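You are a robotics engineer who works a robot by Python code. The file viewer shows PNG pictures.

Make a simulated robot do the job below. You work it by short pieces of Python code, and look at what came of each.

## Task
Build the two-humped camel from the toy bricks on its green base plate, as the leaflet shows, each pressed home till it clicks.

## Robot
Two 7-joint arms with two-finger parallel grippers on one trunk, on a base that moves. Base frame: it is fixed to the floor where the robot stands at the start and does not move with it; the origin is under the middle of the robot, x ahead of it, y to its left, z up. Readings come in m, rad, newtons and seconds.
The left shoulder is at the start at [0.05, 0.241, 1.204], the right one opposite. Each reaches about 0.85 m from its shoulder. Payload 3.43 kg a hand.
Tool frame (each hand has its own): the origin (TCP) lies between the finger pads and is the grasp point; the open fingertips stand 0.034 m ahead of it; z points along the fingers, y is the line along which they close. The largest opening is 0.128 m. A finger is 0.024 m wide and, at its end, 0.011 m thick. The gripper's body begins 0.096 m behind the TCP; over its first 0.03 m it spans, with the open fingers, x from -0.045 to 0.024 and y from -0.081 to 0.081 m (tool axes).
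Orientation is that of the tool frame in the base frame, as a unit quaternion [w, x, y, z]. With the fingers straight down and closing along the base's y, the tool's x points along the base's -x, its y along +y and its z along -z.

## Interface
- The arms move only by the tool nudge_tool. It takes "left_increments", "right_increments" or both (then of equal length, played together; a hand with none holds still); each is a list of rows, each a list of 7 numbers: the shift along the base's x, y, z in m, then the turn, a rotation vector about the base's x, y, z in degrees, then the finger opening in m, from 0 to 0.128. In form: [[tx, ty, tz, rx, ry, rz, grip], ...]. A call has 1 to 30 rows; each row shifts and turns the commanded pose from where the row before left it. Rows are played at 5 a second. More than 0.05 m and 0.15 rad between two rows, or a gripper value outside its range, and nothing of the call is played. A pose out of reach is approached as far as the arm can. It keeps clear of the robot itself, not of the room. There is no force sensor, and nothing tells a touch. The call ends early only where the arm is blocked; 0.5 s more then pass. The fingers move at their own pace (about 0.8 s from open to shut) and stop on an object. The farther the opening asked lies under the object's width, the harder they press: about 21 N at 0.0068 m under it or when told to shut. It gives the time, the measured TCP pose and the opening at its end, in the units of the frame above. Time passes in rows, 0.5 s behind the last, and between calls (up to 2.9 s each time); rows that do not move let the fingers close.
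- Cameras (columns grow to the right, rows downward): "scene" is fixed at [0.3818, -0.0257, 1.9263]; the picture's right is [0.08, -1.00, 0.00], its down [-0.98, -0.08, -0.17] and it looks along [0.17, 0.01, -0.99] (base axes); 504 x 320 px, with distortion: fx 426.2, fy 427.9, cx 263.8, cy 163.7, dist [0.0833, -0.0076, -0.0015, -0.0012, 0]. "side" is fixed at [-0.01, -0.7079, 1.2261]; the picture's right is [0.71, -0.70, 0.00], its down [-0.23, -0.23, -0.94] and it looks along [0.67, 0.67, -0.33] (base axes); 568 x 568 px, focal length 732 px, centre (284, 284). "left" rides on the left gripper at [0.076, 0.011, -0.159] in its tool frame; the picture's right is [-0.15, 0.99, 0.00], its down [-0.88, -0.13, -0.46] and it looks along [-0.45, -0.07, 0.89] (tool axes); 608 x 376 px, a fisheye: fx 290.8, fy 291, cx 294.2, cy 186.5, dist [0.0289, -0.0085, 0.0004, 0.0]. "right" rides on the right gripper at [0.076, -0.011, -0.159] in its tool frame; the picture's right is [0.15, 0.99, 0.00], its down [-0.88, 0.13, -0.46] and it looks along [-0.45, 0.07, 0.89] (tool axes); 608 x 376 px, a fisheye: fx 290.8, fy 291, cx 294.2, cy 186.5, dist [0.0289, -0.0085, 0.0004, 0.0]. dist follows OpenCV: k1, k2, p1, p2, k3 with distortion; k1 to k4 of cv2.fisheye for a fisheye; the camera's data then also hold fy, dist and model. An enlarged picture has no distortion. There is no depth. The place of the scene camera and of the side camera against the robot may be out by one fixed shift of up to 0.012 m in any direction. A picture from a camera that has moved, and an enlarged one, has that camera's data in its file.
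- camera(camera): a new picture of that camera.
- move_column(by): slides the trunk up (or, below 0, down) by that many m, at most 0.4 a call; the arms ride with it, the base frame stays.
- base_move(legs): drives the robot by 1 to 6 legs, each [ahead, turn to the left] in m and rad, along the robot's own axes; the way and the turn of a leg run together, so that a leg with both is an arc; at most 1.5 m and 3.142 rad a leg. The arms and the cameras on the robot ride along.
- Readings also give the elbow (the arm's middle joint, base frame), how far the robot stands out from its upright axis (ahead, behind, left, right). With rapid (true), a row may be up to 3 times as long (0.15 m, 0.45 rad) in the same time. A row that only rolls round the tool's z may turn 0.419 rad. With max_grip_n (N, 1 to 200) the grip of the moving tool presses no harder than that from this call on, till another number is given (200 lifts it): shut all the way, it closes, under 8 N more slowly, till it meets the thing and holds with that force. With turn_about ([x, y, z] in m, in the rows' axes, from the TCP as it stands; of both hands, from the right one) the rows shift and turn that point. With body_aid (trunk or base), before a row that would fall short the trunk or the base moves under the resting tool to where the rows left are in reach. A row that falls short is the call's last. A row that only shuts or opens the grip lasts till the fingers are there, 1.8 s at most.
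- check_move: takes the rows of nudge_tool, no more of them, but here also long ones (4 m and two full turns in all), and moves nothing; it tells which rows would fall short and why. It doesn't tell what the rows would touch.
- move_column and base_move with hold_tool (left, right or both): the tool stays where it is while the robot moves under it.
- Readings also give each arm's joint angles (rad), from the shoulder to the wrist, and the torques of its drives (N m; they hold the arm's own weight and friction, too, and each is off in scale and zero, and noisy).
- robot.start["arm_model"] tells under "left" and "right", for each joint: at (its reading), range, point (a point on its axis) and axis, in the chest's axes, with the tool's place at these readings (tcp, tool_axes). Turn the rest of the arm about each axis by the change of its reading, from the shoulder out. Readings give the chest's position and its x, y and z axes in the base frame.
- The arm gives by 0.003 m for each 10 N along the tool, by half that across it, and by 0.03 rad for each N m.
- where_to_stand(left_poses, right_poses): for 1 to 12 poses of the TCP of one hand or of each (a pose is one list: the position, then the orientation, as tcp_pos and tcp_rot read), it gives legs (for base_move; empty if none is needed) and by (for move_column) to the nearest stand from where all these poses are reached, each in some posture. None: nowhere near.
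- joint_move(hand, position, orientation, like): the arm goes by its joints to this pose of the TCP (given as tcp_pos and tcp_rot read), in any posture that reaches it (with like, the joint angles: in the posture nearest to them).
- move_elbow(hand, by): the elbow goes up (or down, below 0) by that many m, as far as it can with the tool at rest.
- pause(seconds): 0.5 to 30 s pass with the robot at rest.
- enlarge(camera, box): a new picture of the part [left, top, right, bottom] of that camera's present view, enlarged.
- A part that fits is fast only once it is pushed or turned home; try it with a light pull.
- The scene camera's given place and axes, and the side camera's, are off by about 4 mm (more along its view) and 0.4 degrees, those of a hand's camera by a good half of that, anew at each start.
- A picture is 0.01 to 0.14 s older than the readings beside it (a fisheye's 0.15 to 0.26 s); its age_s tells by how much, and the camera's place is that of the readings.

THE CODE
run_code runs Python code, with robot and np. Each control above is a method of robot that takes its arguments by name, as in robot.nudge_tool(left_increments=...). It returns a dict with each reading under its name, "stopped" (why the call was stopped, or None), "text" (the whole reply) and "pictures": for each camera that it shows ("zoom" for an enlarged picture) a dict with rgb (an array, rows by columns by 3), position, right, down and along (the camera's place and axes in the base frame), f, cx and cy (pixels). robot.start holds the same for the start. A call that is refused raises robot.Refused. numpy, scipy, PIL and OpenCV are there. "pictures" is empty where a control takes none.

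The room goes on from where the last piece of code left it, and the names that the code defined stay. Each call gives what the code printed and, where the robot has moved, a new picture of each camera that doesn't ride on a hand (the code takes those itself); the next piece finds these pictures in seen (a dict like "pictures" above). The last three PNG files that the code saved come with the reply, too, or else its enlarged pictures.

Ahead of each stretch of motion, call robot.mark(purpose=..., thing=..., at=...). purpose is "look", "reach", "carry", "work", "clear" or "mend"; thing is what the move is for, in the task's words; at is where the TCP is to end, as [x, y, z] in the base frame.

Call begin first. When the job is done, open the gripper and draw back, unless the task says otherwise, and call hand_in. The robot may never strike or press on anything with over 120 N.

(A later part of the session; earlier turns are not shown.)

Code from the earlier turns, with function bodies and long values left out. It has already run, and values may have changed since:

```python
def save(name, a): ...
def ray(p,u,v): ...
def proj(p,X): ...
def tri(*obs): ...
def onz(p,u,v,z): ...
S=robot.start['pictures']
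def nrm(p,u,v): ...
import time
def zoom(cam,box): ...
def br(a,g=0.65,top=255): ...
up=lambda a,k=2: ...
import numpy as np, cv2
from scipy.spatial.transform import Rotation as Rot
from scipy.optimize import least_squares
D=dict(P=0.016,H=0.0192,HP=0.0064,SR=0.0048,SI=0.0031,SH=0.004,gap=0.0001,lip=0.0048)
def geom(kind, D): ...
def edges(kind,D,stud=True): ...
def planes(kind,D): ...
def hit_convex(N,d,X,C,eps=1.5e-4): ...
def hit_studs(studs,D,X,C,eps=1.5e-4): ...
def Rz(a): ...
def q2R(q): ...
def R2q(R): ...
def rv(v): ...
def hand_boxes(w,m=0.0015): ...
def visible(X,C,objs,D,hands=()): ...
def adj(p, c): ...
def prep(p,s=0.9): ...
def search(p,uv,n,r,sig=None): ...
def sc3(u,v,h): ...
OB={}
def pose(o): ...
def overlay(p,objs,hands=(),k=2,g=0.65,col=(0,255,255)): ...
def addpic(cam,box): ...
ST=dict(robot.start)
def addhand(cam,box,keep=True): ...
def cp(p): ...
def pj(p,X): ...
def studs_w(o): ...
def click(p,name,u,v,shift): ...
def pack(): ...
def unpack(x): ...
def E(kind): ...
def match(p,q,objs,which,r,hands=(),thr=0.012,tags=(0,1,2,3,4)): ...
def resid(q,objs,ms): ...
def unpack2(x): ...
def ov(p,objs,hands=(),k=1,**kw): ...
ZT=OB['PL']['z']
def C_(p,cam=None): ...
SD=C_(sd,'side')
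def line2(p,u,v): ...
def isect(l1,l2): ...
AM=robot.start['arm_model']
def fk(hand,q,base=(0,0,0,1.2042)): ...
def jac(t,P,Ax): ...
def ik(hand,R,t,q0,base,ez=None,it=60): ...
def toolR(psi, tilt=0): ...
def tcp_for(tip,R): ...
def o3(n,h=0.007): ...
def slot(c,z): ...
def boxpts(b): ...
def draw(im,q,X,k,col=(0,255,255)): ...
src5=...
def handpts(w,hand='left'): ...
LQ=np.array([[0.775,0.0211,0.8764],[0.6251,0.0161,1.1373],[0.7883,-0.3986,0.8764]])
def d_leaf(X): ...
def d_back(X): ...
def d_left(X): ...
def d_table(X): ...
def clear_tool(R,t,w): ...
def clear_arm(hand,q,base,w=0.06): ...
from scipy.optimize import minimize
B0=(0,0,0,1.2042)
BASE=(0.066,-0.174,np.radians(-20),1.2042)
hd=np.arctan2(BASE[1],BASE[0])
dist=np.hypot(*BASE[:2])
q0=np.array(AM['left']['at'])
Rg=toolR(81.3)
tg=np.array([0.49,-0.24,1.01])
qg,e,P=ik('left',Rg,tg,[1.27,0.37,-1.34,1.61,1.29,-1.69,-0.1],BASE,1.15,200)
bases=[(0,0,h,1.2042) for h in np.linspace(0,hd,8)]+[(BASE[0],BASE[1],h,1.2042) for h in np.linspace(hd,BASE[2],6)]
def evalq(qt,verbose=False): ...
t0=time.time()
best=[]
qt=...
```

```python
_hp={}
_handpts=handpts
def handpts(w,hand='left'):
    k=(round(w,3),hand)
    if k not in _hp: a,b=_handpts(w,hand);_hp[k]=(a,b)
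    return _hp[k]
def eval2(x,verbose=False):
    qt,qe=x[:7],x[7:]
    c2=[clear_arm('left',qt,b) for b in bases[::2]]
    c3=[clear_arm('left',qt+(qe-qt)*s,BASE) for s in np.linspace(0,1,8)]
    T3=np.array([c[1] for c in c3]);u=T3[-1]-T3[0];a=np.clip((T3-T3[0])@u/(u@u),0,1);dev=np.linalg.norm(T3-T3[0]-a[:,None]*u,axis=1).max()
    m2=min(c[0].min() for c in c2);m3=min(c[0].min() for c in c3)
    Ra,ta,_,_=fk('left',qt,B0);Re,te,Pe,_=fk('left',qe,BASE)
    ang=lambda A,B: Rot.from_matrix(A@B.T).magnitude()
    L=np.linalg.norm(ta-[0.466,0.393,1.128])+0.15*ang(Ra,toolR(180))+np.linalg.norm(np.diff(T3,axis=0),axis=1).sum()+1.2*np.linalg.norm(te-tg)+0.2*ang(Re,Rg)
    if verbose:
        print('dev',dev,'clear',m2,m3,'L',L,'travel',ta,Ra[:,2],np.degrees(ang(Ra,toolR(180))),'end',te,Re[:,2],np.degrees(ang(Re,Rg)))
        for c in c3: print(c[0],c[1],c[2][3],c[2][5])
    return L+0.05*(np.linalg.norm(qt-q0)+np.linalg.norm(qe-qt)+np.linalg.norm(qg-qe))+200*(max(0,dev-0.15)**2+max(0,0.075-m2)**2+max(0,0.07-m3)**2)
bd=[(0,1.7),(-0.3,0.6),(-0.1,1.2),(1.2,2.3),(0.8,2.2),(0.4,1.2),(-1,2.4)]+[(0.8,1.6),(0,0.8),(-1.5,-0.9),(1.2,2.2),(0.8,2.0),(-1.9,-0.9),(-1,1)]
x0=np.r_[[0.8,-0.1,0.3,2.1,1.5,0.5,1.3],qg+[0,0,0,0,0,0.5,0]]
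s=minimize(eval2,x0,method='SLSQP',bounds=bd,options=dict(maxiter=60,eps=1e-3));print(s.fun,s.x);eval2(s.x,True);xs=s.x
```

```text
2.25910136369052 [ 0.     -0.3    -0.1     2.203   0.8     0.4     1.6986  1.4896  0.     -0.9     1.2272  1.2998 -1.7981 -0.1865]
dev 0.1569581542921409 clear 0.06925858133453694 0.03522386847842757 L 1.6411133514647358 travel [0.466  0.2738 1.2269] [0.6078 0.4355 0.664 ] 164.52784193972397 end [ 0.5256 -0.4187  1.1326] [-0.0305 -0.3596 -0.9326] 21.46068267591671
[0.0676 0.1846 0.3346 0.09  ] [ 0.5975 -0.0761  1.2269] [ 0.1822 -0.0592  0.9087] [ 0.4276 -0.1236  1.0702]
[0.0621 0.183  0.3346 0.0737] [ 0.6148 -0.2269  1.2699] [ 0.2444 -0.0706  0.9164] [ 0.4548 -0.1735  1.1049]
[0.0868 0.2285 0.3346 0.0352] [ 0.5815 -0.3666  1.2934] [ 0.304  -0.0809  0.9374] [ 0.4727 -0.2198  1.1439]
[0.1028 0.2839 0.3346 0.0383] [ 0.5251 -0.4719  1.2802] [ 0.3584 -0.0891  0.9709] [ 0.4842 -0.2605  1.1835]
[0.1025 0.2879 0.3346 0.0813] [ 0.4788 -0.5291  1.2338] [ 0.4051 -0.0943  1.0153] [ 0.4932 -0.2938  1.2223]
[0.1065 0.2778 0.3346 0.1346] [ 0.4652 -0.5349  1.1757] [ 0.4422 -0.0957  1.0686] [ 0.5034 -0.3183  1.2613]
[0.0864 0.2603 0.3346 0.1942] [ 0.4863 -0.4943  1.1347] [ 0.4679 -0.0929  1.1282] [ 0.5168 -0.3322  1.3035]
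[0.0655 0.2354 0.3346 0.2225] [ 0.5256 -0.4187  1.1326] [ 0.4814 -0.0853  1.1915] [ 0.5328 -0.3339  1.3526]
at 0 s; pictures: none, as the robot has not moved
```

```python
src6=r'''
from scipy.spatial.transform import Slerp
def ease(n):
    v=np.minimum(np.minimum(np.arange(1,n+1),np.arange(n,0,-1)),3).astype(float)
    return np.r_[0,np.cumsum(v)]/v.sum()
def plan(way,n=None,vmax=0.04,wmax=0.13,blend=0.02):
    # way: list of (pos,R,grip). Returns poses per row on a path with rounded corners.
    P=np.array([w[0] for w in way],float);Rs=Rot.from_matrix(np.array([w[1] for w in way]));G=np.array([w[2] for w in way],float)
    seg=[max(np.linalg.norm(P[i+1]-P[i])/vmax,(Rs[i+1]*Rs[i].inv()).magnitude()/wmax,1e-3) for i in range(len(P)-1)]
    T=np.r_[0,np.cumsum(seg)]
    if n is None: n=max(1,int(np.ceil(T[-1]+(2 if T[-1]>1.5 else 0.5))))
    s=ease(n)*T[-1];s[-1]=T[-1]
    pos=np.stack([np.interp(s,T,P[:,k]) for k in range(3)],1)
    if len(P)>2 and n>3 and blend: pos[1:-1]=0.5*pos[1:-1]+0.25*(pos[:-2]+pos[2:])
    return pos,Slerp(T,Rs)(np.clip(s,0,T[-1])).as_matrix(),np.interp(s,T,G)
def rows_of(pl):
    pos,R,G=pl
    return [[float(v) for v in np.r_[pos[i+1]-pos[i],np.degrees(Rot.from_matrix(R[i+1]@R[i].T).as_rotvec()),np.clip(G[i+1],0,0.128)]] for i in range(len(pos)-1)]
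def meas(h='left'): return np.array(ST[h+'_tcp_pos']),q2R(ST[h+'_tcp_rot']),ST[h+'_width']
def getbase():
    a=np.array(ST['chest axes']);c=ST['chest position'];return (c[0],c[1],np.arctan2(a[0][1],a[0][0]),c[2])
def upd(r,show=True):
    ST.update({k:v for k,v in r.items() if k!='pictures'})
    if show: print('t',r.get('time_s'),'stop',r['stopped'],'tcp',ST['left_tcp_pos'],'w',ST['left_width'],'q',ST['left_joint angles'],'elbow',ST['left_elbow'],'chest',ST['chest position'])
    return r
'''
exec(src6)
qt=np.array([0.3,-0.1,0.1,2.2,1.2,0.55,1.7]);Ra,ta,Pa,_=fk('left',qt,B0);print(ta,Ra[:,2],Pa[3],Pa[5])
print(np.array([clear_arm('left',qt,b)[0] for b in bases]).min(0))
pL,RL,_=meas();pR,RR_,_=meas('right')
Rm=Slerp([0,1],Rot.from_matrix([RL,Ra]))(0.25).as_matrix()
plL=plan([(pL,RL,0.128),(np.array([0.465,0.345,1.13]),Rm,0.09),(ta,Ra,0.05)],n=24)
plR=plan([(pR,RR_,0.128),(np.array([0.27,-0.22,0.92]),toolR(160),0.09),(np.array([0.17,-0.36,0.48]),toolR(120),0.05)],n=24)
qq=q0.copy();qr=np.array(AM['right']['at'])
for i in range(0,25):
    qq,e,P=ik('left',plL[1][i],plL[0][i],qq,B0);qr,e2,P2=ik('right',plR[1][i],plR[0][i],qr,B0)
    if i%2==0: print(i,clear_tool(plL[1][i],plL[0][i],plL[2][i])['left'],np.round(qq,2),'%.3f'%e,np.round(P[3],2),'|',np.round(qr,2),'%.3f'%e2,np.round(P2[3],2))
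print(robot.check_move(left_increments=rows_of(plL),right_increments=rows_of(plR))['text'])
```

```text
[0.4326 0.3962 1.3115] [0.3264 0.605  0.7262] [0.1603 0.2122 0.9153] [0.3556 0.2534 1.1401]
[0.0514 0.1375 0.0255 0.    ]
0 (0.011, 0.013) [ 1.65 -0.36  1.17  1.52  1.51  2.01  1.96] 0.000 [0.34 0.15 1.24] | [ 1.74  0.41 -1.25  1.87 -1.29  1.89 -1.61] 0.000 [ 0.34 -0.35  1.26]
2 (0.034, 0.028) [ 1.56 -0.4   1.03  1.54  1.52  2.01  1.95] 0.013 [0.34 0.14 1.21] | [ 1.69  0.5  -1.26  2.   -1.32  1.85 -1.54] 0.000 [ 0.33 -0.37  1.24]
4 (0.081, 0.047) [ 1.35 -0.4   0.73  1.59  1.55  2.01  1.95] 0.074 [0.34 0.13 1.15] | [ 1.6   0.65 -1.31  2.19 -1.39  1.79 -1.45] 0.000 [ 0.31 -0.41  1.22]
6 (0.127, 0.068) [ 1.16 -0.4   0.45  1.61  1.55  2.01  1.95] 0.085 [0.32 0.13 1.11] | [ 1.49  0.83 -1.37  2.36 -1.51  1.71 -1.4 ] 0.000 [ 0.27 -0.46  1.19]
8 (0.156, 0.074) [ 1.04 -0.4   0.24  1.62  1.51  2.01  1.9 ] 0.035 [0.31 0.12 1.08] | [ 1.36  1.02 -1.45  2.48 -1.68  1.62 -1.39] 0.000 [ 0.23 -0.49  1.17]
10 (0.175, 0.074) [ 0.95 -0.39  0.1   1.66  1.44  1.95  1.83] 0.000 [0.3  0.13 1.05] | [ 1.21  1.16 -1.56  2.51 -1.91  1.5  -1.38] 0.000 [ 0.18 -0.52  1.15]
12 (0.19, 0.076) [ 0.85 -0.35 -0.01  1.71  1.38  1.83  1.76] 0.000 [0.28 0.13 1.03] | [ 1.05  1.22 -1.67  2.45 -2.15  1.35 -1.34] 0.000 [ 0.16 -0.53  1.14]
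14 (0.186, 0.073) [ 0.74 -0.28 -0.11  1.79  1.34  1.7   1.7 ] 0.000 [0.27 0.15 1.  ] | [ 0.91  1.23 -1.76  2.33 -2.34  1.18 -1.26] 0.000 [ 0.14 -0.53  1.13]
16 (0.168, 0.058) [ 0.64 -0.19 -0.18  1.88  1.33  1.56  1.64] 0.000 [0.25 0.18 0.97] | [ 0.78  1.2  -1.81  2.17 -2.48  1.02 -1.16] 0.000 [ 0.14 -0.52  1.11]
18 (0.149, 0.045) [ 0.54 -0.07 -0.23  1.98  1.35  1.4   1.6 ] 0.000 [0.23 0.22 0.95] | [ 0.66  1.13 -1.84  1.97 -2.57  0.85 -1.05] 0.000 [ 0.14 -0.51  1.08]
20 (0.129, 0.036) [ 0.45  0.08 -0.23  2.07  1.4   1.24  1.56] 0.000 [0.2  0.26 0.93] | [ 0.55  1.04 -1.83  1.72 -2.63  0.69 -0.94] 0.000 [ 0.14 -0.5   1.05]
22 (0.096, 0.032) [ 0.36  0.25 -0.19  2.16  1.47  1.08  1.56] 0.000 [0.17 0.31 0.93] | [ 0.44  0.92 -1.82  1.45 -2.65  0.53 -0.85] 0.000 [ 0.13 -0.48  1.02]
24 (0.079, 0.03) [ 0.31  0.34 -0.15  2.2   1.52  1.    1.56] 0.000 [0.16 0.34 0.93] | [ 0.38  0.84 -1.81  1.26 -2.63  0.42 -0.83] 0.000 [ 0.13 -0.46  1.  ]
left hand would fall short: row 1, 2, 3, 4, 5, 6, 7, 8, 9, 10, 11, 12, 13, 14, 15, 16, 17, 18, 19, 20, 21, 22, 23, 24 (row 1: the arm would meet the robot's body; short by 0.003 m and 0.035 rad; another posture of the arm reaches the last pose; with body_aid the robot looks for a place from which the rows are in reach)
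at 0 s; pictures: scene, side
```

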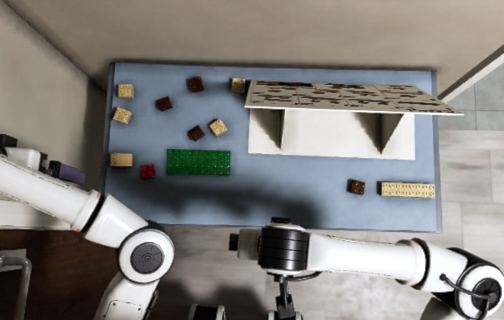

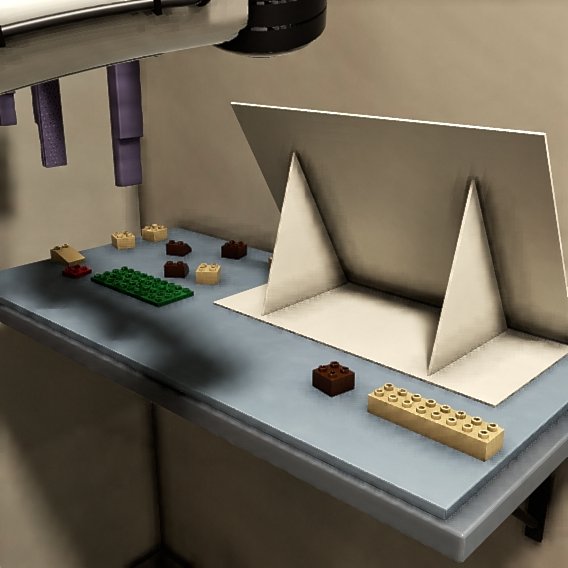

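```python
from scipy.interpolate import CubicSpline
qt=np.array([0.95,0.05,-0.25,1.85,1.45,0.5,1.1]);Ra,ta,Pa,_=fk('left',qt,B0);print(ta,Ra[:,2],Pa[3],Pa[5],np.array([clear_arm('left',qt,b)[0] for b in bases]).min(0))
def path1(x,n=26):
    K=np.vstack([q0,x.reshape(-1,7),qt]);return CubicSpline(np.linspace(0,1,len(K)),K,bc_type='natural')(np.linspace(0,1,n+1))
def cost1(x):
    Q=path1(x,12);c=[clear_arm('left',q,B0,0.128 if i<1 else 0.08) for i,q in enumerate(Q)]
    T=np.array([k[1] for k in c]);cl=np.array([k[0].min() for k in c]);need=np.minimum(0.012+0.018*np.arange(13),0.075)
    s=np.arange(13)/12
    return np.concatenate([np.diff(Q,axis=0).ravel(),4*np.diff(T,axis=0).ravel(),30*np.maximum(need-cl,0),20*np.maximum(-0.358+0.45*s-Q[:,1],0),20*np.maximum(Q[:,5]-2.0+0.3*s,0)])
x0=np.array([q0+(qt-q0)*s for s in(0.25,0.5,0.75)]).ravel()
s=least_squares(cost1,x0,diff_step=None,max_nfev=30);Q=path1(s.x,12)
for q in Q: c=clear_arm('left',q,B0,0.08);print(np.round(q,2),c[0],c[1],c[2][3])
Qd=path1(s.x,200);F=[fk('left',q,B0) for q in Qd]
def resample(F,n,vmax=0.045,wmax=0.14):
    d=[max(np.linalg.norm(F[i+1][1]-F[i][1])/vmax,Rot.from_matrix(F[i+1][0]@F[i][0].T).magnitude()/wmax) for i in range(len(F)-1)]
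    T=np.r_[0,np.cumsum(d)];print('min rows',T[-1]);s=ease(n)*T[-1]
    return np.stack([np.interp(s,T,[f[1][k] for f in F]) for k in range(3)],1),Slerp(T,Rot.from_matrix([f[0] for f in F]))(np.clip(s,0,T[-1])).as_matrix()
pp,RRs=resample(F,28);plL=(pp,RRs,np.maximum(0.128-0.012*np.arange(29),0.05))
plR=plan([(pR,RR_,0.128),(np.array([0.29,-0.22,0.90]),toolR(160),0.09),(np.array([0.19,-0.34,0.46]),toolR(120),0.05)],n=28)
print(robot.check_move(left_increments=rows_of(plL),right_increments=rows_of(plR))['text'])
```

```text
[0.4971 0.2328 1.5253] [0.283  0.241  0.9283] [0.3133 0.2517 1.0398] [0.4303 0.1759 1.3062] [0.0957 0.1804 0.0983 0.1058]
[ 1.65 -0.36  1.16  1.51  1.51  2.01  1.96] [0.2656 0.2818 0.0247 0.2206] [0.4663 0.393  1.1286] [0.3451 0.1496 1.2362]
[ 1.58 -0.32  0.87  1.39  1.73  1.98  1.84] [0.2611 0.2419 0.0297 0.2608] [0.5252 0.4008 1.1822] [0.3488 0.1577 1.2194]
[ 1.5  -0.28  0.59  1.29  1.9   1.93  1.73] [0.2581 0.1834 0.0459 0.2671] [0.5715 0.388  1.2213] [0.3511 0.1649 1.2002]
[ 1.42 -0.25  0.34  1.26  2.    1.87  1.64] [0.2573 0.1481 0.0656 0.245 ] [0.6008 0.3758 1.2475] [0.3517 0.1719 1.1781]
[ 1.34 -0.21  0.13  1.3   1.99  1.77  1.56] [0.2473 0.1368 0.0746 0.2202] [0.6106 0.3747 1.2783] [0.3501 0.1795 1.1531]
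[ 1.25 -0.17 -0.03  1.39  1.92  1.65  1.51] [0.237  0.1443 0.0801 0.1948] [0.6045 0.3747 1.3198] [0.3463 0.1889 1.1272]
[ 1.17 -0.12 -0.14  1.49  1.83  1.5   1.46] [0.2302 0.1618 0.075  0.1711] [0.5898 0.368  1.3635] [0.3408 0.2013 1.1025]
[ 1.1  -0.06 -0.22  1.57  1.76  1.34  1.4 ] [0.2256 0.1763 0.0798 0.1512] [0.5774 0.3553 1.3995] [0.3342 0.2167 1.0812]
[ 1.04 -0.01 -0.26  1.64  1.7   1.17  1.34] [0.2196 0.1871 0.0934 0.1363] [0.5682 0.3379 1.4289] [0.3272 0.2325 1.0644]
[ 1.    0.03 -0.28  1.69  1.65  1.    1.28] [0.2201 0.1989 0.1052 0.1266] [0.5577 0.316  1.4552] [0.3211 0.2448 1.0526]
[ 0.97  0.05 -0.28  1.75  1.59  0.83  1.22] [0.227  0.2166 0.099  0.1212] [0.5417 0.2897 1.4812] [0.3169 0.251  1.0457]
[ 0.96  0.05 -0.27  1.8   1.52  0.66  1.16] [0.2382 0.2393 0.0975 0.1185] [0.5206 0.2616 1.5054] [0.3146 0.2525 1.0419]
[ 0.95  0.05 -0.25  1.85  1.45  0.5   1.1 ] [0.2513 0.2638 0.0983 0.1169] [0.4971 0.2328 1.5253] [0.3133 0.2517 1.0398]
min rows 23.80496562031055
every row is in reach
at 0 s; pictures: scene, side
```

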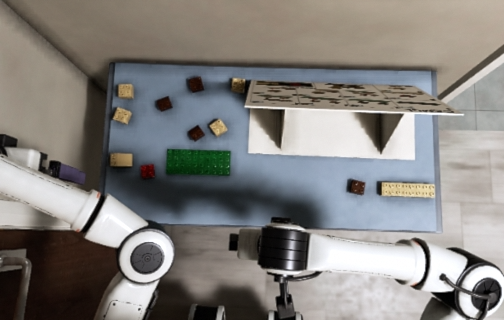

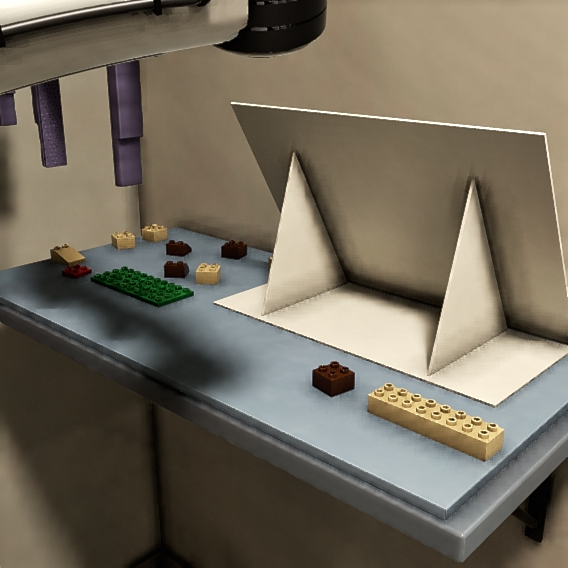

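```python
qq=q0.copy();qr=np.array(AM['right']['at']);mx=0;cr=1
for i in range(29):
    qq,e,P=ik('left',plL[1][i],plL[0][i],qq,B0);qr,e2,P2=ik('right',plR[1][i],plR[0][i],qr,B0);mx=max(mx,P[3][1]);cr=min(cr,clear_arm('right',qr,B0)[0].min())
print(mx,cr,np.round(qq,2),P[3],np.round(qr,2),P2[3])
if mx<0.32 and cr>0.03:
    robot.mark(purpose='reach',thing='first brown foot brick (arms in for the drive to the shelf)',at=[float(v) for v in plL[0][-1]])
    r=upd(robot.nudge_tool(left_increments=rows_of(plL),right_increments=rows_of(plR)));print(r['text'])
```

```text
0.25842912900095494 0.05533217799106025 [ 0.96  0.07 -0.27  1.85  1.47  0.52  1.09] [0.314  0.2584 1.0415] [ 0.39  0.73 -1.79  1.13 -2.53  0.42 -0.93] [ 0.1378 -0.4338  0.9769]
t 6.6 stop None tcp [0.496, 0.232, 1.5255] w 0.0498 q [1.072, 0.349, -0.529, 1.859, 1.696, 0.827, 1.098] elbow [0.317, 0.3372, 1.0785] chest [0.0003, 0.0009, 1.2043]
time_s: 6.6
left_tcp_pos: [0.496, 0.232, 1.5255]
left_tcp_rot: [-0.292, 0.174, 0.073, 0.938]
left_width: 0.0498
left_joint angles: [1.072, 0.349, -0.529, 1.859, 1.696, 0.827, 1.098]
left_joint torques: [13.83, 0.25, 3.82, 1.99, -0.24, -0.21, 0.06]
left_elbow: [0.317, 0.3372, 1.0785]
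right_tcp_pos: [0.1896, -0.3404, 0.4615]
right_tcp_rot: [0.002, 0.501, 0.866, -0.001]
right_width: 0.0499
right_joint angles: [0.415, 0.735, -1.845, 1.15, -2.566, 0.417, -0.852]
right_joint torques: [3.83, 6.1, 1.79, 0.66, -0.13, -0.06, 0.13]
right_elbow: [0.1449, -0.432, 0.9798]
left joints allow a turn about the tool's z of: [4.189, -1.92]
right joints allow a turn about the tool's z of: [5.236, -2.967]
trunk travel left (down, up): [-0.375, 0.026]
robot x, y, heading: [-0.0045, 0.001, -0.001]
stands out: [0.534, 0.28, 0.405, 0.5]
chest position: [0.0003, 0.0009, 1.2043]
chest axes: [[1.0, 0.0, 0.0], [0.0, 1.0, 0.0], [0.0, 0.0, 1.0]]
at 7 s; pictures: scene, side
```

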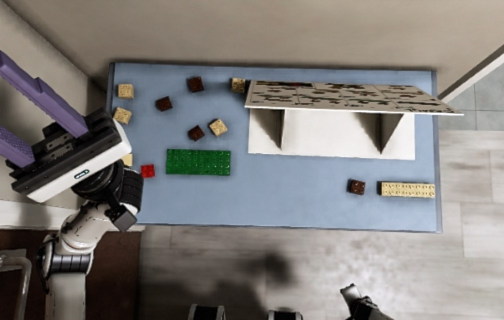

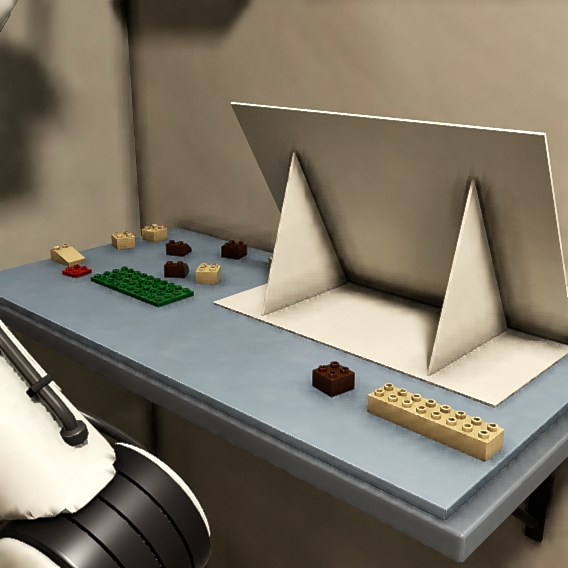

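```python
pl_=robot.camera(camera='left')['pictures']['left'];pr_=robot.camera(camera='right')['pictures']['right']
print(pl_['position'],pl_['along'],pl_['right']);print(pr_['position'],pr_['along'],pr_['right'])
save('a.png',up(br(pl_['rgb'])));save('b.png',up(br(pr_['rgb'])))
qn=np.array(ST['left_joint angles']);print(np.array([clear_arm('left',qn,b)[0] for b in bases]).min(0),np.array([clear_arm('right',ST['right_joint angles'],b)[0] for b in bases]).min(0))
print(fk('left',qn,B0)[1])
```

```text
[0.3982 0.1448 1.4046] [0.5611 0.5016 0.6584] [ 0.6789 -0.7339 -0.0195]
[ 0.1412 -0.2774  0.6206] [ 0.2846 -0.3604 -0.8883] [0.7849 0.6197 0.0001]
[0.0587 0.1834 0.0124 0.1444] [0.3303 0.575  0.532  0.1593]
[0.4947 0.2317 1.5258]
at 7 s; pictures: a.png, b.png
```

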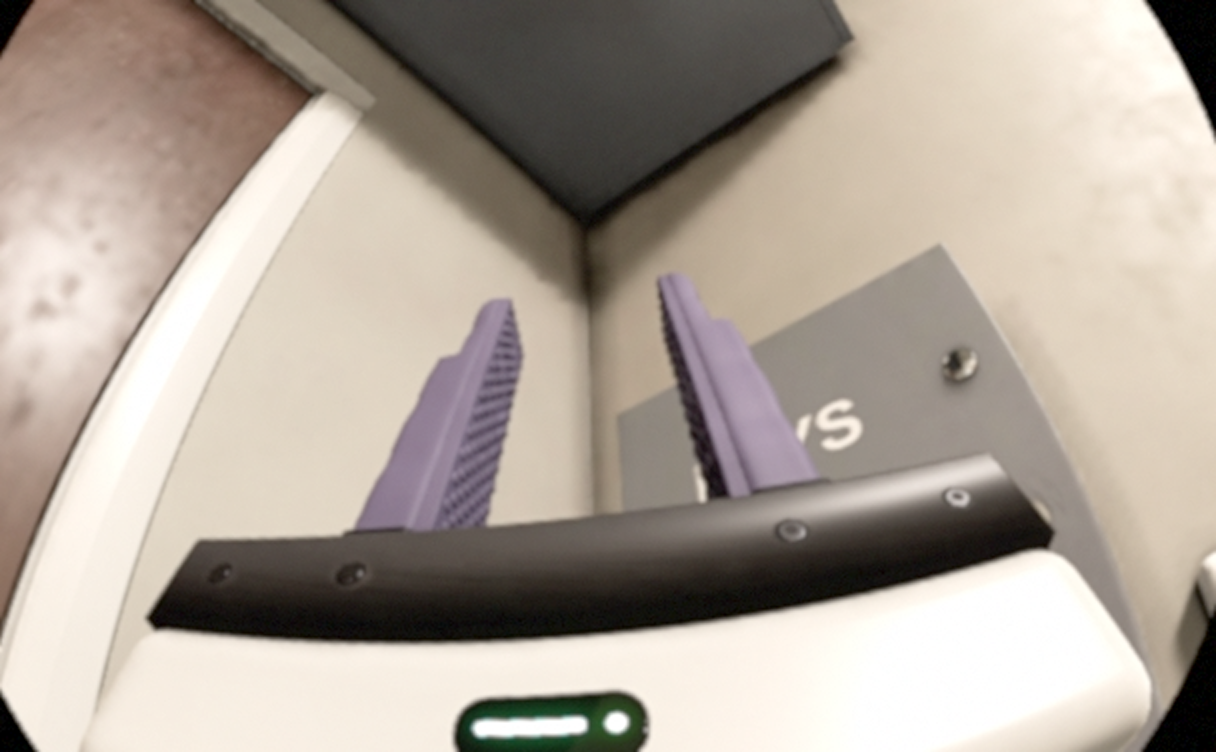

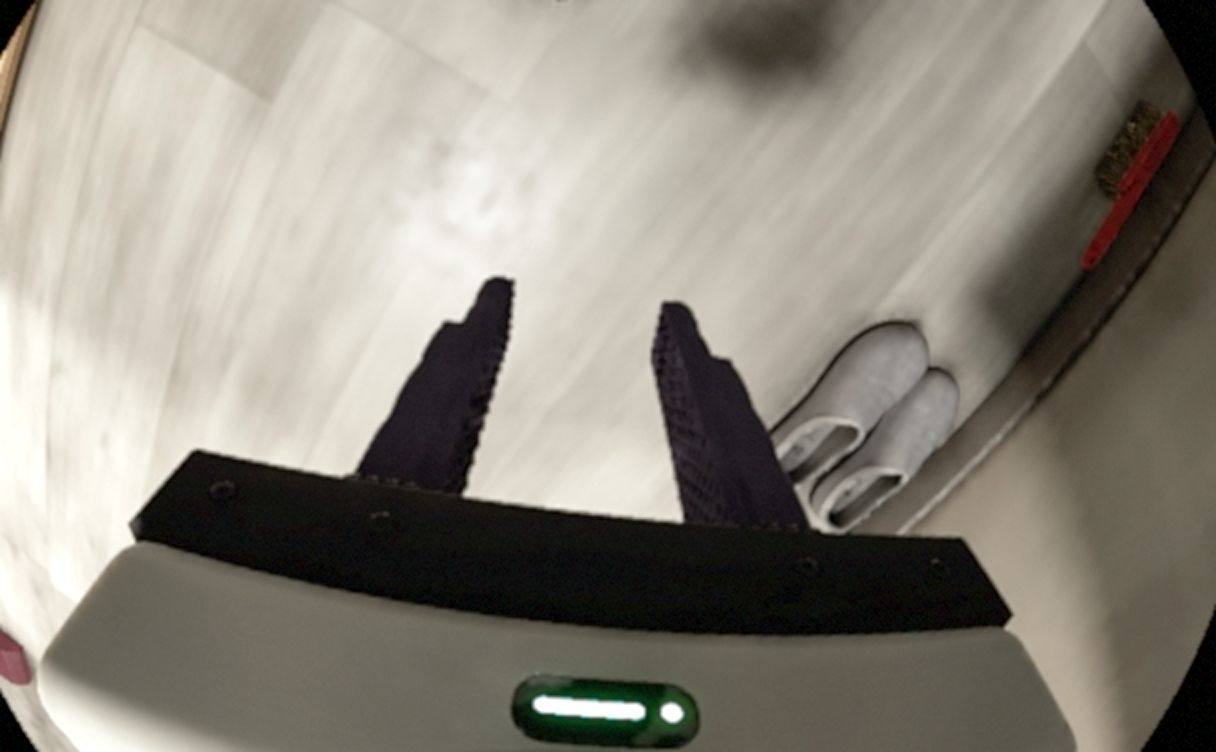

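```python
def onback(p,u,v):
    o,d=ray(p,u,v);t=(0.819-o[0]-0.048*o[1])/(d[0]+0.048*d[1]);return o+t*d
for uv in((587,228),(840,58),(940,245),(617,415),(1150,700),(1205,590)): print(uv,onback(pl_,uv[0]/2,uv[1]/2))
print('board bottom',onback(SD,140,25),onback(SD,245,20))
print('slippers',onz(pr_,870/2,325/2,0.03),onz(pr_,775/2,430/2,0.03),onz(pr_,10/2,660/2,0.03),onz(pr_,10/2,60/2,0.0))
zc_=onback(pl_,587/2,228/2)[2]
if zc_>1.7:
    robot.mark(purpose='reach',thing='first brown foot brick (drive to the stand that reaches all bricks)',at=[0.61,-0.13,1.53])
    r=upd(robot.base_move(legs=[[0,float(hd)],[float(dist),0],[0,float(BASE[2]-hd)]]));print(r['text'])
```

```text
(587, 228) [0.7953 0.4948 2.1726]
(840, 58) [0.8175 0.0307 2.1864]
(940, 245) [0.8148 0.0882 1.7855]
(617, 415) [0.7969 0.4609 1.7869]
(1150, 700) [0.8146 0.0912 1.3846]
(1205, 590) [0.8173 0.035  1.4311]
board bottom [0.7968 0.4615 1.2315] [0.8097 0.1936 1.2386]
slippers [ 0.552  -0.2608  0.03  ] [ 0.5631 -0.4354  0.03  ] [-0.5465 -2.63    0.03  ] [-0.6136 -0.6456  0.    ]
t 13.6 stop None tcp [0.6141, -0.1236, 1.525] w 0.0498 q [1.072, 0.346, -0.527, 1.854, 1.689, 0.829, 1.094] elbow [0.4798, 0.0345, 1.0735] chest [0.0688, -0.1783, 1.2035]
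time_s: 13.6
left_tcp_pos: [0.6141, -0.1236, 1.525]
left_tcp_rot: [-0.132, 0.183, 0.043, 0.973]
left_width: 0.0498
left_joint angles: [1.072, 0.346, -0.527, 1.854, 1.689, 0.829, 1.094]
left_joint torques: [13.54, 1.06, 3.79, 1.92, -0.29, -0.29, 0.1]
left_elbow: [0.4798, 0.0345, 1.0735]
right_tcp_pos: [0.1344, -0.5619, 0.463]
right_tcp_rot: [-0.001, 0.641, 0.768, 0.0]
right_width: 0.0499
right_joint angles: [0.424, 0.733, -1.854, 1.148, -2.541, 0.412, -0.869]
right_joint torques: [4.14, 6.73, 1.72, 1.03, -0.06, -0.11, 0.17]
right_elbow: [0.0588, -0.6356, 0.9803]
trunk travel left (down, up): [-0.375, 0.026]
robot x, y, heading: [0.0668, -0.1763, -0.341]
stands out: [0.535, 0.28, 0.404, 0.5]
chest position: [0.0688, -0.1783, 1.2035]
chest axes: [[0.9421, -0.3353, 0.0], [0.3353, 0.9421, -0.0001], [0.0001, 0.0001, 1.0]]
at 14 s; pictures: scene, side
```

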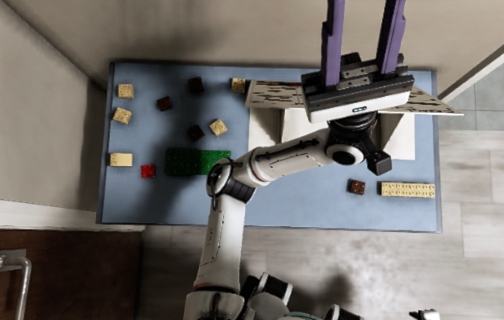

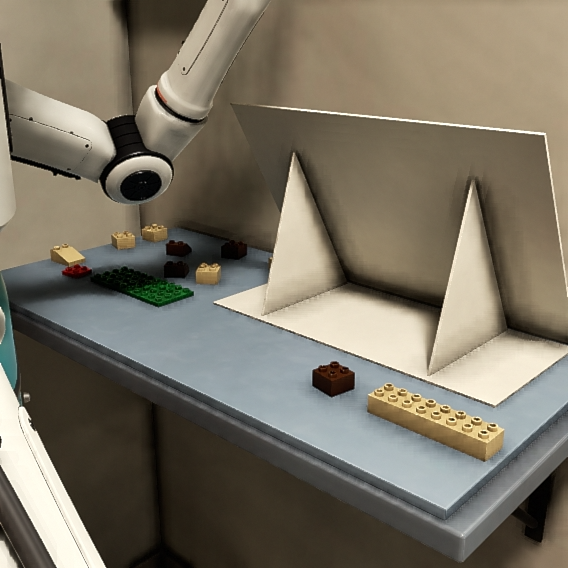

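```python
BASE=getbase();qn=np.array(ST['left_joint angles']);print(BASE,fk('left',qn,BASE)[1])
Rg=toolR(81.3);tg=np.array([0.505,-0.262,0.99])
qg,e,P=ik('left',Rg,tg,qg,BASE,1.17,200);print(qg,e,P[3])
def jpath(qa,qb,n=12,verbose=False):
    c3=[clear_arm('left',qa+(qb-qa)*s,BASE) for s in np.linspace(0,1,n)]
    T3=np.array([c[1] for c in c3]);u=T3[-1]-T3[0];a=np.clip((T3-T3[0])@u/(u@u),0,1);dev=np.linalg.norm(T3-T3[0]-a[:,None]*u,axis=1).max()
    if verbose:
        for c in c3: print(c[0],c[1],c[2][3],c[2][5])
    return dev,np.array([c[0] for c in c3]).min(0),T3[-1]
for s in(0.6,0.7,0.8,0.9,1.0): print(s,jpath(qn,qn+(qg-qn)*s))
jpath(qn,qg,verbose=True)
```

```text
(0.0688, -0.1783, np.float64(-0.3419274717596866), 1.2035) [ 0.6136 -0.125   1.525 ]
[ 1.4402  0.4069 -1.3406  1.7278  1.4784 -1.7645 -0.0829] 1.0377697008591797e-07 [0.5055 0.0334 1.17  ]
0.6 (np.float64(0.11668029153961304), array([0.0667, 0.1793, 0.3226, 0.1436]), array([ 0.4674, -0.4639,  1.2139]))
0.7 (np.float64(0.15444853735559874), array([0.0648, 0.1793, 0.3226, 0.1436]), array([ 0.4663, -0.4414,  1.1321]))
0.8 (np.float64(0.19498628585039035), array([0.0639, 0.1793, 0.3226, 0.1436]), array([ 0.4739, -0.3964,  1.0634]))
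0.9 (np.float64(0.23699372635585184), array([0.0639, 0.1793, 0.3226, 0.1024]), array([ 0.4879, -0.3342,  1.0145]))
1.0 (np.float64(0.2790504069220654), array([0.0577, 0.1793, 0.3226, 0.082 ]), array([ 0.505, -0.262,  0.99 ]))
[0.0843 0.1793 0.3226 0.1436] [ 0.6136 -0.125   1.525 ] [0.4807 0.0326 1.0776] [ 0.5323 -0.1565  1.3057]
[0.0851 0.209  0.3237 0.152 ] [ 0.5894 -0.2088  1.5277] [0.4843 0.0318 1.086 ] [ 0.5272 -0.1717  1.3031]
[0.0849 0.2396 0.3248 0.1604] [ 0.5615 -0.2886  1.5083] [0.4875 0.0312 1.0944] [ 0.5224 -0.186   1.2993]
[0.0797 0.2551 0.3258 0.1688] [ 0.533  -0.3587  1.4679] [0.4906 0.0307 1.1028] [ 0.5179 -0.1993  1.2945]
[0.0751 0.2628 0.3268 0.1772] [ 0.507  -0.4139  1.4098] [0.4933 0.0304 1.1112] [ 0.5138 -0.2115  1.2886]
[0.0713 0.2617 0.3278 0.1856] [ 0.486  -0.4502  1.3388] [0.4958 0.0303 1.1196] [ 0.5102 -0.2225  1.2817]
[0.0682 0.2595 0.3287 0.194 ] [ 0.472  -0.4653  1.261 ] [0.498  0.0304 1.128 ] [ 0.5073 -0.2323  1.274 ]
[0.0659 0.2575 0.3296 0.2024] [ 0.4659 -0.4586  1.1831] [0.5    0.0306 1.1364] [ 0.5051 -0.2409  1.2655]
[0.0645 0.2557 0.3304 0.1962] [ 0.4676 -0.4312  1.1117] [0.5018 0.0311 1.1449] [ 0.5038 -0.2482  1.2563]
[0.0639 0.2542 0.3312 0.1383] [ 0.4761 -0.3862  1.0529] [0.5033 0.0317 1.1533] [ 0.5032 -0.2542  1.2466]
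[0.0641 0.2529 0.332  0.0994] [ 0.4894 -0.3279  1.0113] [0.5045 0.0325 1.1616] [ 0.5037 -0.2588  1.2364]
[0.0577 0.2519 0.3326 0.082 ] [ 0.505 -0.262  0.99 ] [0.5055 0.0334 1.17  ] [ 0.505 -0.262  1.226]
at 14 s; pictures: none, as the robot has not moved
```

```python
qe=qn+(qg-qn)*0.68;Re,te,Pe,_=fk('left',qe,BASE);print(qe,te)
robot.mark(purpose='reach',thing='first brown foot brick',at=[float(v) for v in te])
r=upd(robot.joint_move(hand='left',position=[float(v) for v in te],orientation=R2q(Re),like=[float(v) for v in qe]));print(r['text'])
```

```text
[ 1.3223  0.3874 -1.0802  1.7682  1.5458 -0.9345  0.2937] [ 0.4658 -0.4479  1.1477]
t 16.3 stop None tcp [0.4659, -0.4472, 1.1464] w 0.0498 q [1.407, 0.426, -1.194, 1.77, 1.614, -0.838, 0.293] elbow [0.5027, 0.0426, 1.1637] chest [0.069, -0.1777, 1.205]
time_s: 16.3
left_tcp_pos: [0.4659, -0.4472, 1.1464]
left_tcp_rot: [0.232, 0.526, 0.681, -0.454]
left_width: 0.0498
left_joint angles: [1.407, 0.426, -1.194, 1.77, 1.614, -0.838, 0.293]
left_joint torques: [15.42, 0.04, 6.84, 0.47, 0.12, 0.86, 0.1]
left_elbow: [0.5027, 0.0426, 1.1637]
right_tcp_pos: [0.1343, -0.5621, 0.463]
right_tcp_rot: [-0.001, 0.641, 0.768, 0.0]
right_width: 0.0499
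right_joint angles: [0.422, 0.731, -1.854, 1.141, -2.539, 0.408, -0.869]
right_joint torques: [4.28, 5.89, 1.57, 0.78, -0.05, -0.1, 0.1]
right_elbow: [0.0605, -0.6379, 0.9789]
trunk travel left (down, up): [-0.375, 0.026]
robot x, y, heading: [0.0668, -0.1763, -0.341]
stands out: [0.519, 0.28, 0.417, 0.499]
chest position: [0.069, -0.1777, 1.205]
chest axes: [[0.9422, -0.3349, 0.0], [0.3349, 0.9422, 0.0], [0.0, 0.0001, 1.0]]
at 16 s; pictures: scene, side
```

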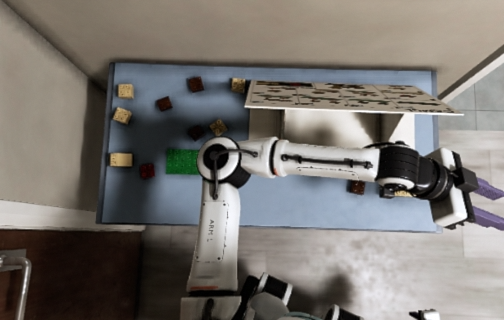

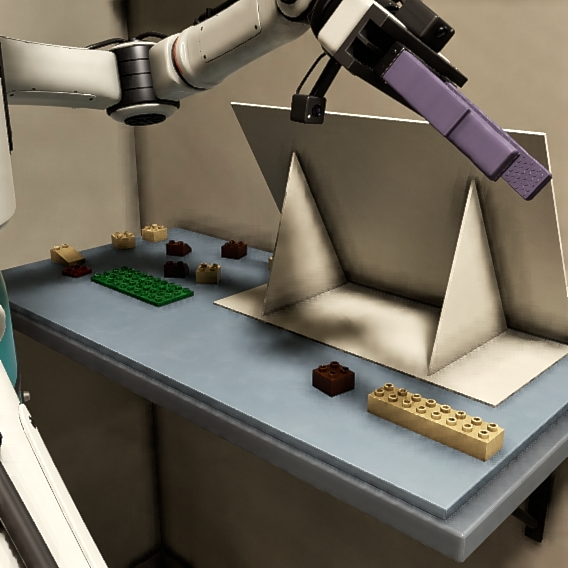

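```python
src7=r'''
LOG=[]
def sim(pl):
    q=np.array(ST['left_joint angles']);b=getbase();cl=[];em=0;Q=[]
    for i in range(len(pl[0])):
        q,e,P=ik('left',pl[1][i],pl[0][i],q,b,it=20);em=max(em,e);cl.append(clear_arm('left',q,b,pl[2][i])[0]);Q.append(q)
    return np.array(cl).min(0),em,q,P[3]
def go(way,purpose=None,thing=None,n=None,vmax=0.04,wmax=0.13,check=True,dry=False,show=True,pre=0,post=0,**kw):
    # way: list of (pos,R,grip) after the present commanded pose
    pl=plan([(CMD['p'],CMD['R'],CMD['g'])]+list(way),n=n,vmax=vmax,wmax=wmax);rows=rows_of(pl)
    rows=[[0.]*6+[rows[0][6]]]*pre+rows+[[0.]*6+[rows[-1][6]]]*post
    if check:
        cl,em,q,el=sim(pl);txt=robot.check_move(left_increments=rows)['text']
        if show or dry: print(len(rows),'rows; clear leaf/back/left/table',cl,'ik %.3f'%em,np.round(q,2),el,txt)
        if dry: return pl
        if 'every row is in reach' not in txt: raise RuntimeError(txt)
    if purpose: robot.mark(purpose=purpose,thing=thing,at=[float(v) for v in pl[0][-1]])
    r=upd(robot.nudge_tool(left_increments=rows,**kw),show=False)
    CMD.update(p=pl[0][-1].copy(),R=pl[1][-1].copy(),g=float(pl[2][-1]));report(r)
    return r
def report(r):
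    p,R,w=meas();LOG.append((ST['time_s'],CMD['p'].copy(),p,w,list(ST['left_joint torques']),list(ST['left_joint angles'])))
    print('t',ST['time_s'],'stop',r['stopped'],'tcp',p,'err mm',np.round((p-CMD['p'])*1000,1),'rot deg',np.round(np.degrees(Rot.from_matrix(R@CMD['R'].T).as_rotvec()),2),'w',w,'\n   q',ST['left_joint angles'],'tq',ST['left_joint torques'],'elbow',ST['left_elbow'],'chest z',ST['chest position'][2])
def camraw():
    p=robot.camera(camera='left')['pictures']['left'];p['cam']='left';return p
def look_at(X,half=34,cam='left',keep=False):
    p=camraw() if cam=='left' else dict(S[cam],cam=cam)
    uv=pj(cp(p),X);Hh,Ww=p['rgb'].shape[:2];c=(uv.min(0)+uv.max(0))/2
    hx=max(half*1.5,(uv[:,0].max()-uv[:,0].min())/2+10);hy=max(half,(uv[:,1].max()-uv[:,1].min())/2+10)
    if cam=='side': hx=hy=max(hx,hy)
    b=[max(0,c[0]-hx),max(0,c[1]-hy),min(Ww,c[0]+hx),min(Hh,c[1]+hy)]
    if cam=='left': return addhand('left',b,keep)
    z=zoom(cam,b);z.update(cam=cam,half=1);return z
def ctr(n): k,R,t=pose(OB[n]);return t+[0,0,0.01]
'''
exec(src7)
p,R,w=meas();CMD=dict(p=p,R=R,g=0.05)
Rg=toolR(np.degrees(OB['B2']['a'])+90)
go([(np.array([0.49,-0.33,1.02]),Slerp([0,1],Rot.from_matrix([R,Rg]))(0.7).as_matrix(),0.055),(tcp_for(o3('B2',0.04),Rg),Rg,0.055)],'reach','first brown foot brick')
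objs=[pose(o) for o in OB.values()]
hA=look_at(ctr('B2'));sA=look_at([ctr('B2'),ctr('B2')+[0,0,0.06]],cam='side')
save('a.png',np.hstack([br(hA['rgb']),ov(hA,objs)]));save('b.png',up(br(camraw()['rgb'])));save('c.png',ov(sA,objs))
```

```text
11 rows; clear leaf/back/left/table [0.0473 0.2456 0.3258 0.0394] ik 0.000 [ 1.55  0.42 -1.61  1.69  1.55 -1.52 -0.11] [0.5074 0.0372 1.1982] every row is in reach
t 18.9 stop None tcp [ 0.5145 -0.2627  0.9483] err mm [0.  0.3 0.9] rot deg [ 0.17  0.15 -0.02] w 0.0549 
   q [1.557, 0.419, -1.611, 1.689, 1.553, -1.527, -0.108] tq [14.98, -0.25, 6.57, -0.09, -0.04, -0.11, 0.05] elbow [0.5078, 0.0395, 1.1951] chest z 1.2037
at 19 s; pictures: scene, side, a.png, b.png, c.png
```

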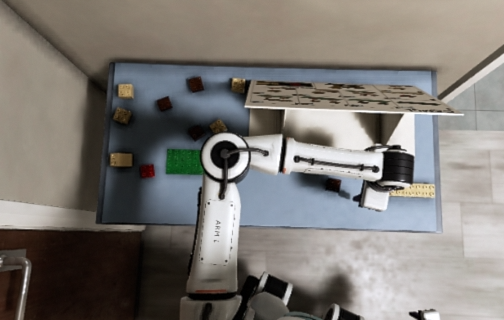

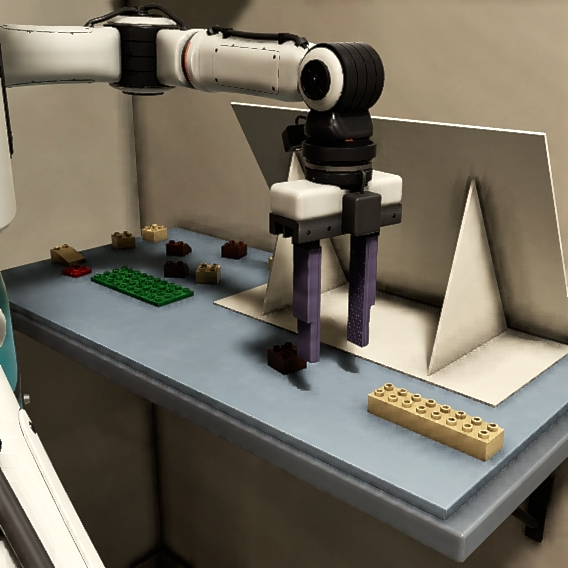

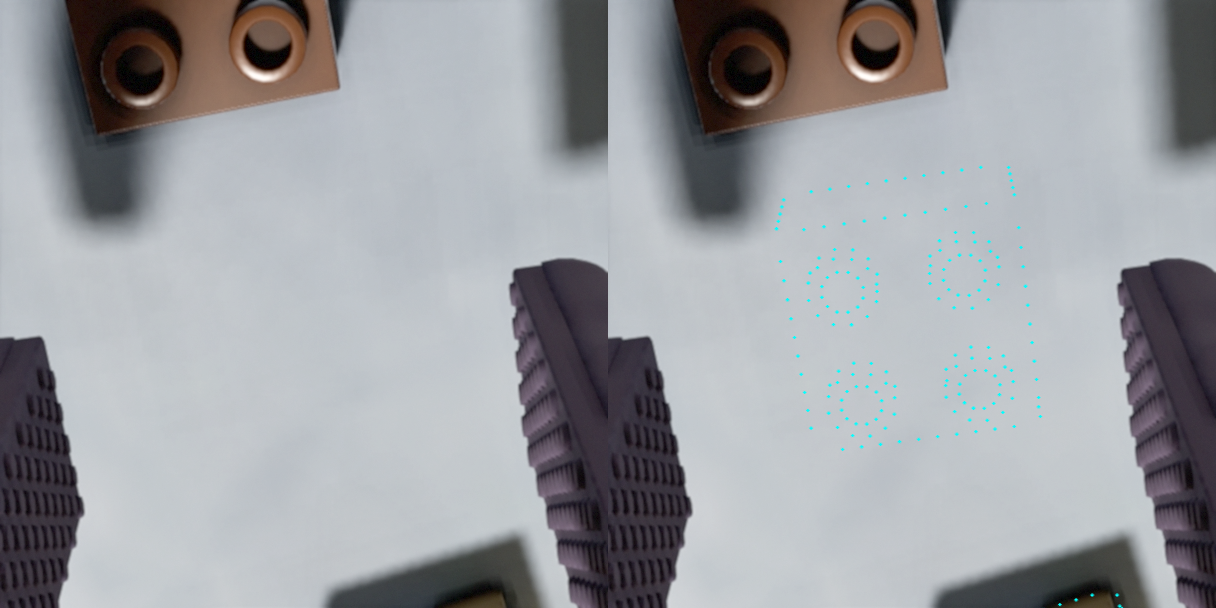

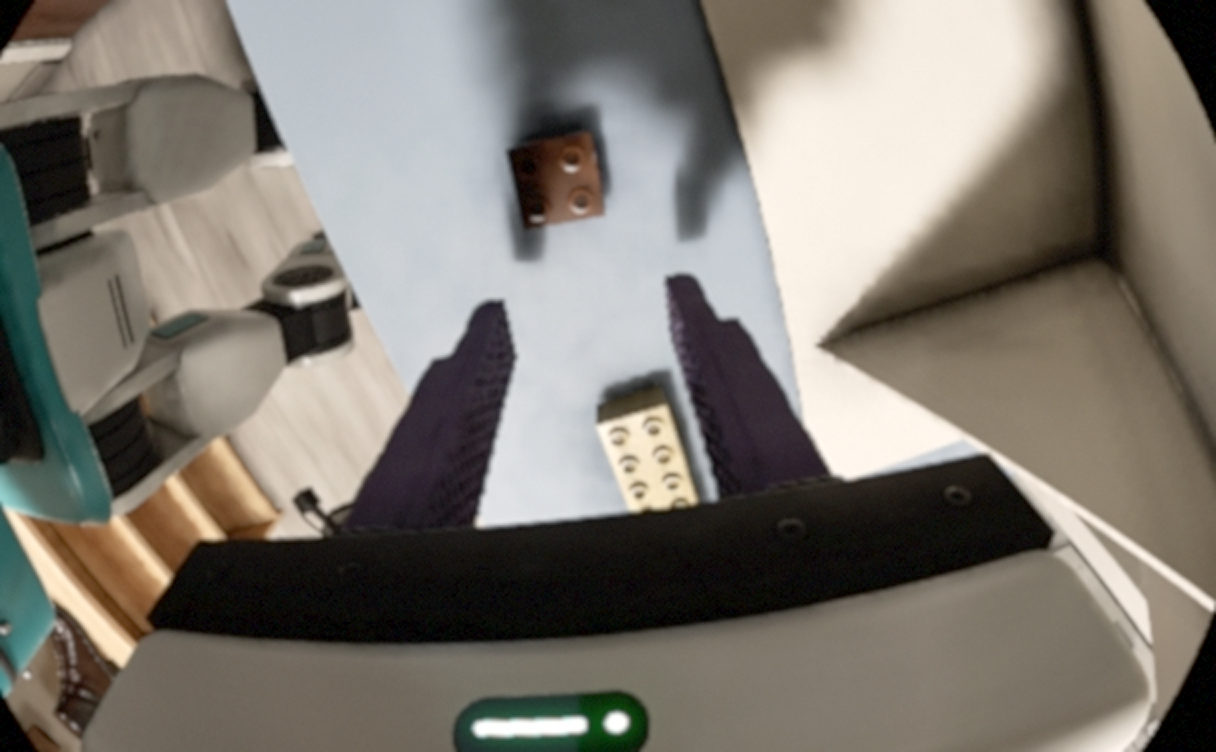

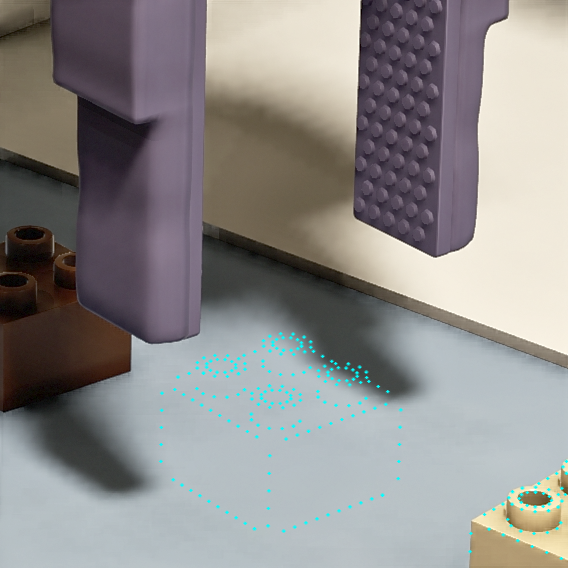

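```python
src8=r'''
def hands_of(p): 
    if 'tool' in p: return [p['tool']]
    pp,R,w=meas();return [(R,pp,w)]
def fit_obj(name,pics,rs=(10,6,4,2.5,2),free='xya',others=True,wts=None):
    o=OB[name]
    for r in rs:
        objs=[pose(o)]+([pose(v) for k,v in OB.items() if k!=name and not v.get('held')] if others else [])
        qs=[cp(p) for p in pics];M=[match(p,q,objs,[0],r,hands_of(p)) for p,q in zip(pics,qs)]
        def f(x):
            o.update(dict(zip(free,x)));return np.concatenate([resid(q,[pose(o)],m)*(wts[i] if wts else 1) for i,(q,m) in enumerate(zip(qs,M))])
        s=least_squares(f,[o[k] for k in free],x_scale=0.001,loss='soft_l1',f_scale=0.5);f(s.x)
    print(name,'fit',np.array([o[k] for k in 'xyz']),'a %.2f'%np.degrees(o['a']),'n',len(s.fun),'med %.2f'%np.median(abs(s.fun)))
def allobjs(): return [pose(o) for o in OB.values() if not o.get('held')]
'''
exec(src8)
D.update(P=0.016,H=0.0188,HP=0.006,SR=0.0046,SI=0.0028,SH=0.0042,gap=0.0002,lip=0.0065)
q=cp(hA);a=onz(q,140,68,ZT+0.023);b=onz(q,268,42,ZT+0.023);u=(b-a)/np.linalg.norm(b-a);c=(a+b)/2+0.008*np.array([-u[1],u[0],0]);print(a,b,c)
OB['B2'].update(x=c[0],y=c[1],a=np.arctan2(u[1],u[0]))
hA=look_at(ctr('B2'));hB=look_at([ctr('BD')+[0,0.06,0],ctr('BD')+[0,0.02,0]]);sA=look_at([ctr('B2'),ctr('B2')+[0,0,0.06]],cam='side')
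o=dict(OB['B2'])
fit_obj('B2',[hA]);fit_obj('B2',[hA],free='xyza');OB['B2'].update(o);fit_obj('B2',[hA,sA],free='xyza')
sB=zoom('side',[40,190,280,330]);sB.update(cam='side',half=1)
save('a.png',np.hstack([ov(hA,allobjs()),ov(hB,allobjs())]));save('b.png',np.hstack([ov(sA,allobjs(),hands_of(sA)),cv2.resize(ov(sB,allobjs()),(568,568))]))
```

```text
[ 0.5056 -0.2234  0.8964] [ 0.5214 -0.225   0.8964] [ 0.5143 -0.2162  0.8964]
B2 fit [ 0.5145 -0.2168  0.8734] a -6.28 n 162 med 0.46
B2 fit [ 0.5144 -0.2168  0.8726] a -6.26 n 160 med 0.38
B2 fit [ 0.5144 -0.2168  0.8728] a -6.32 n 176 med 0.37
at 19 s; pictures: a.png, b.png
```

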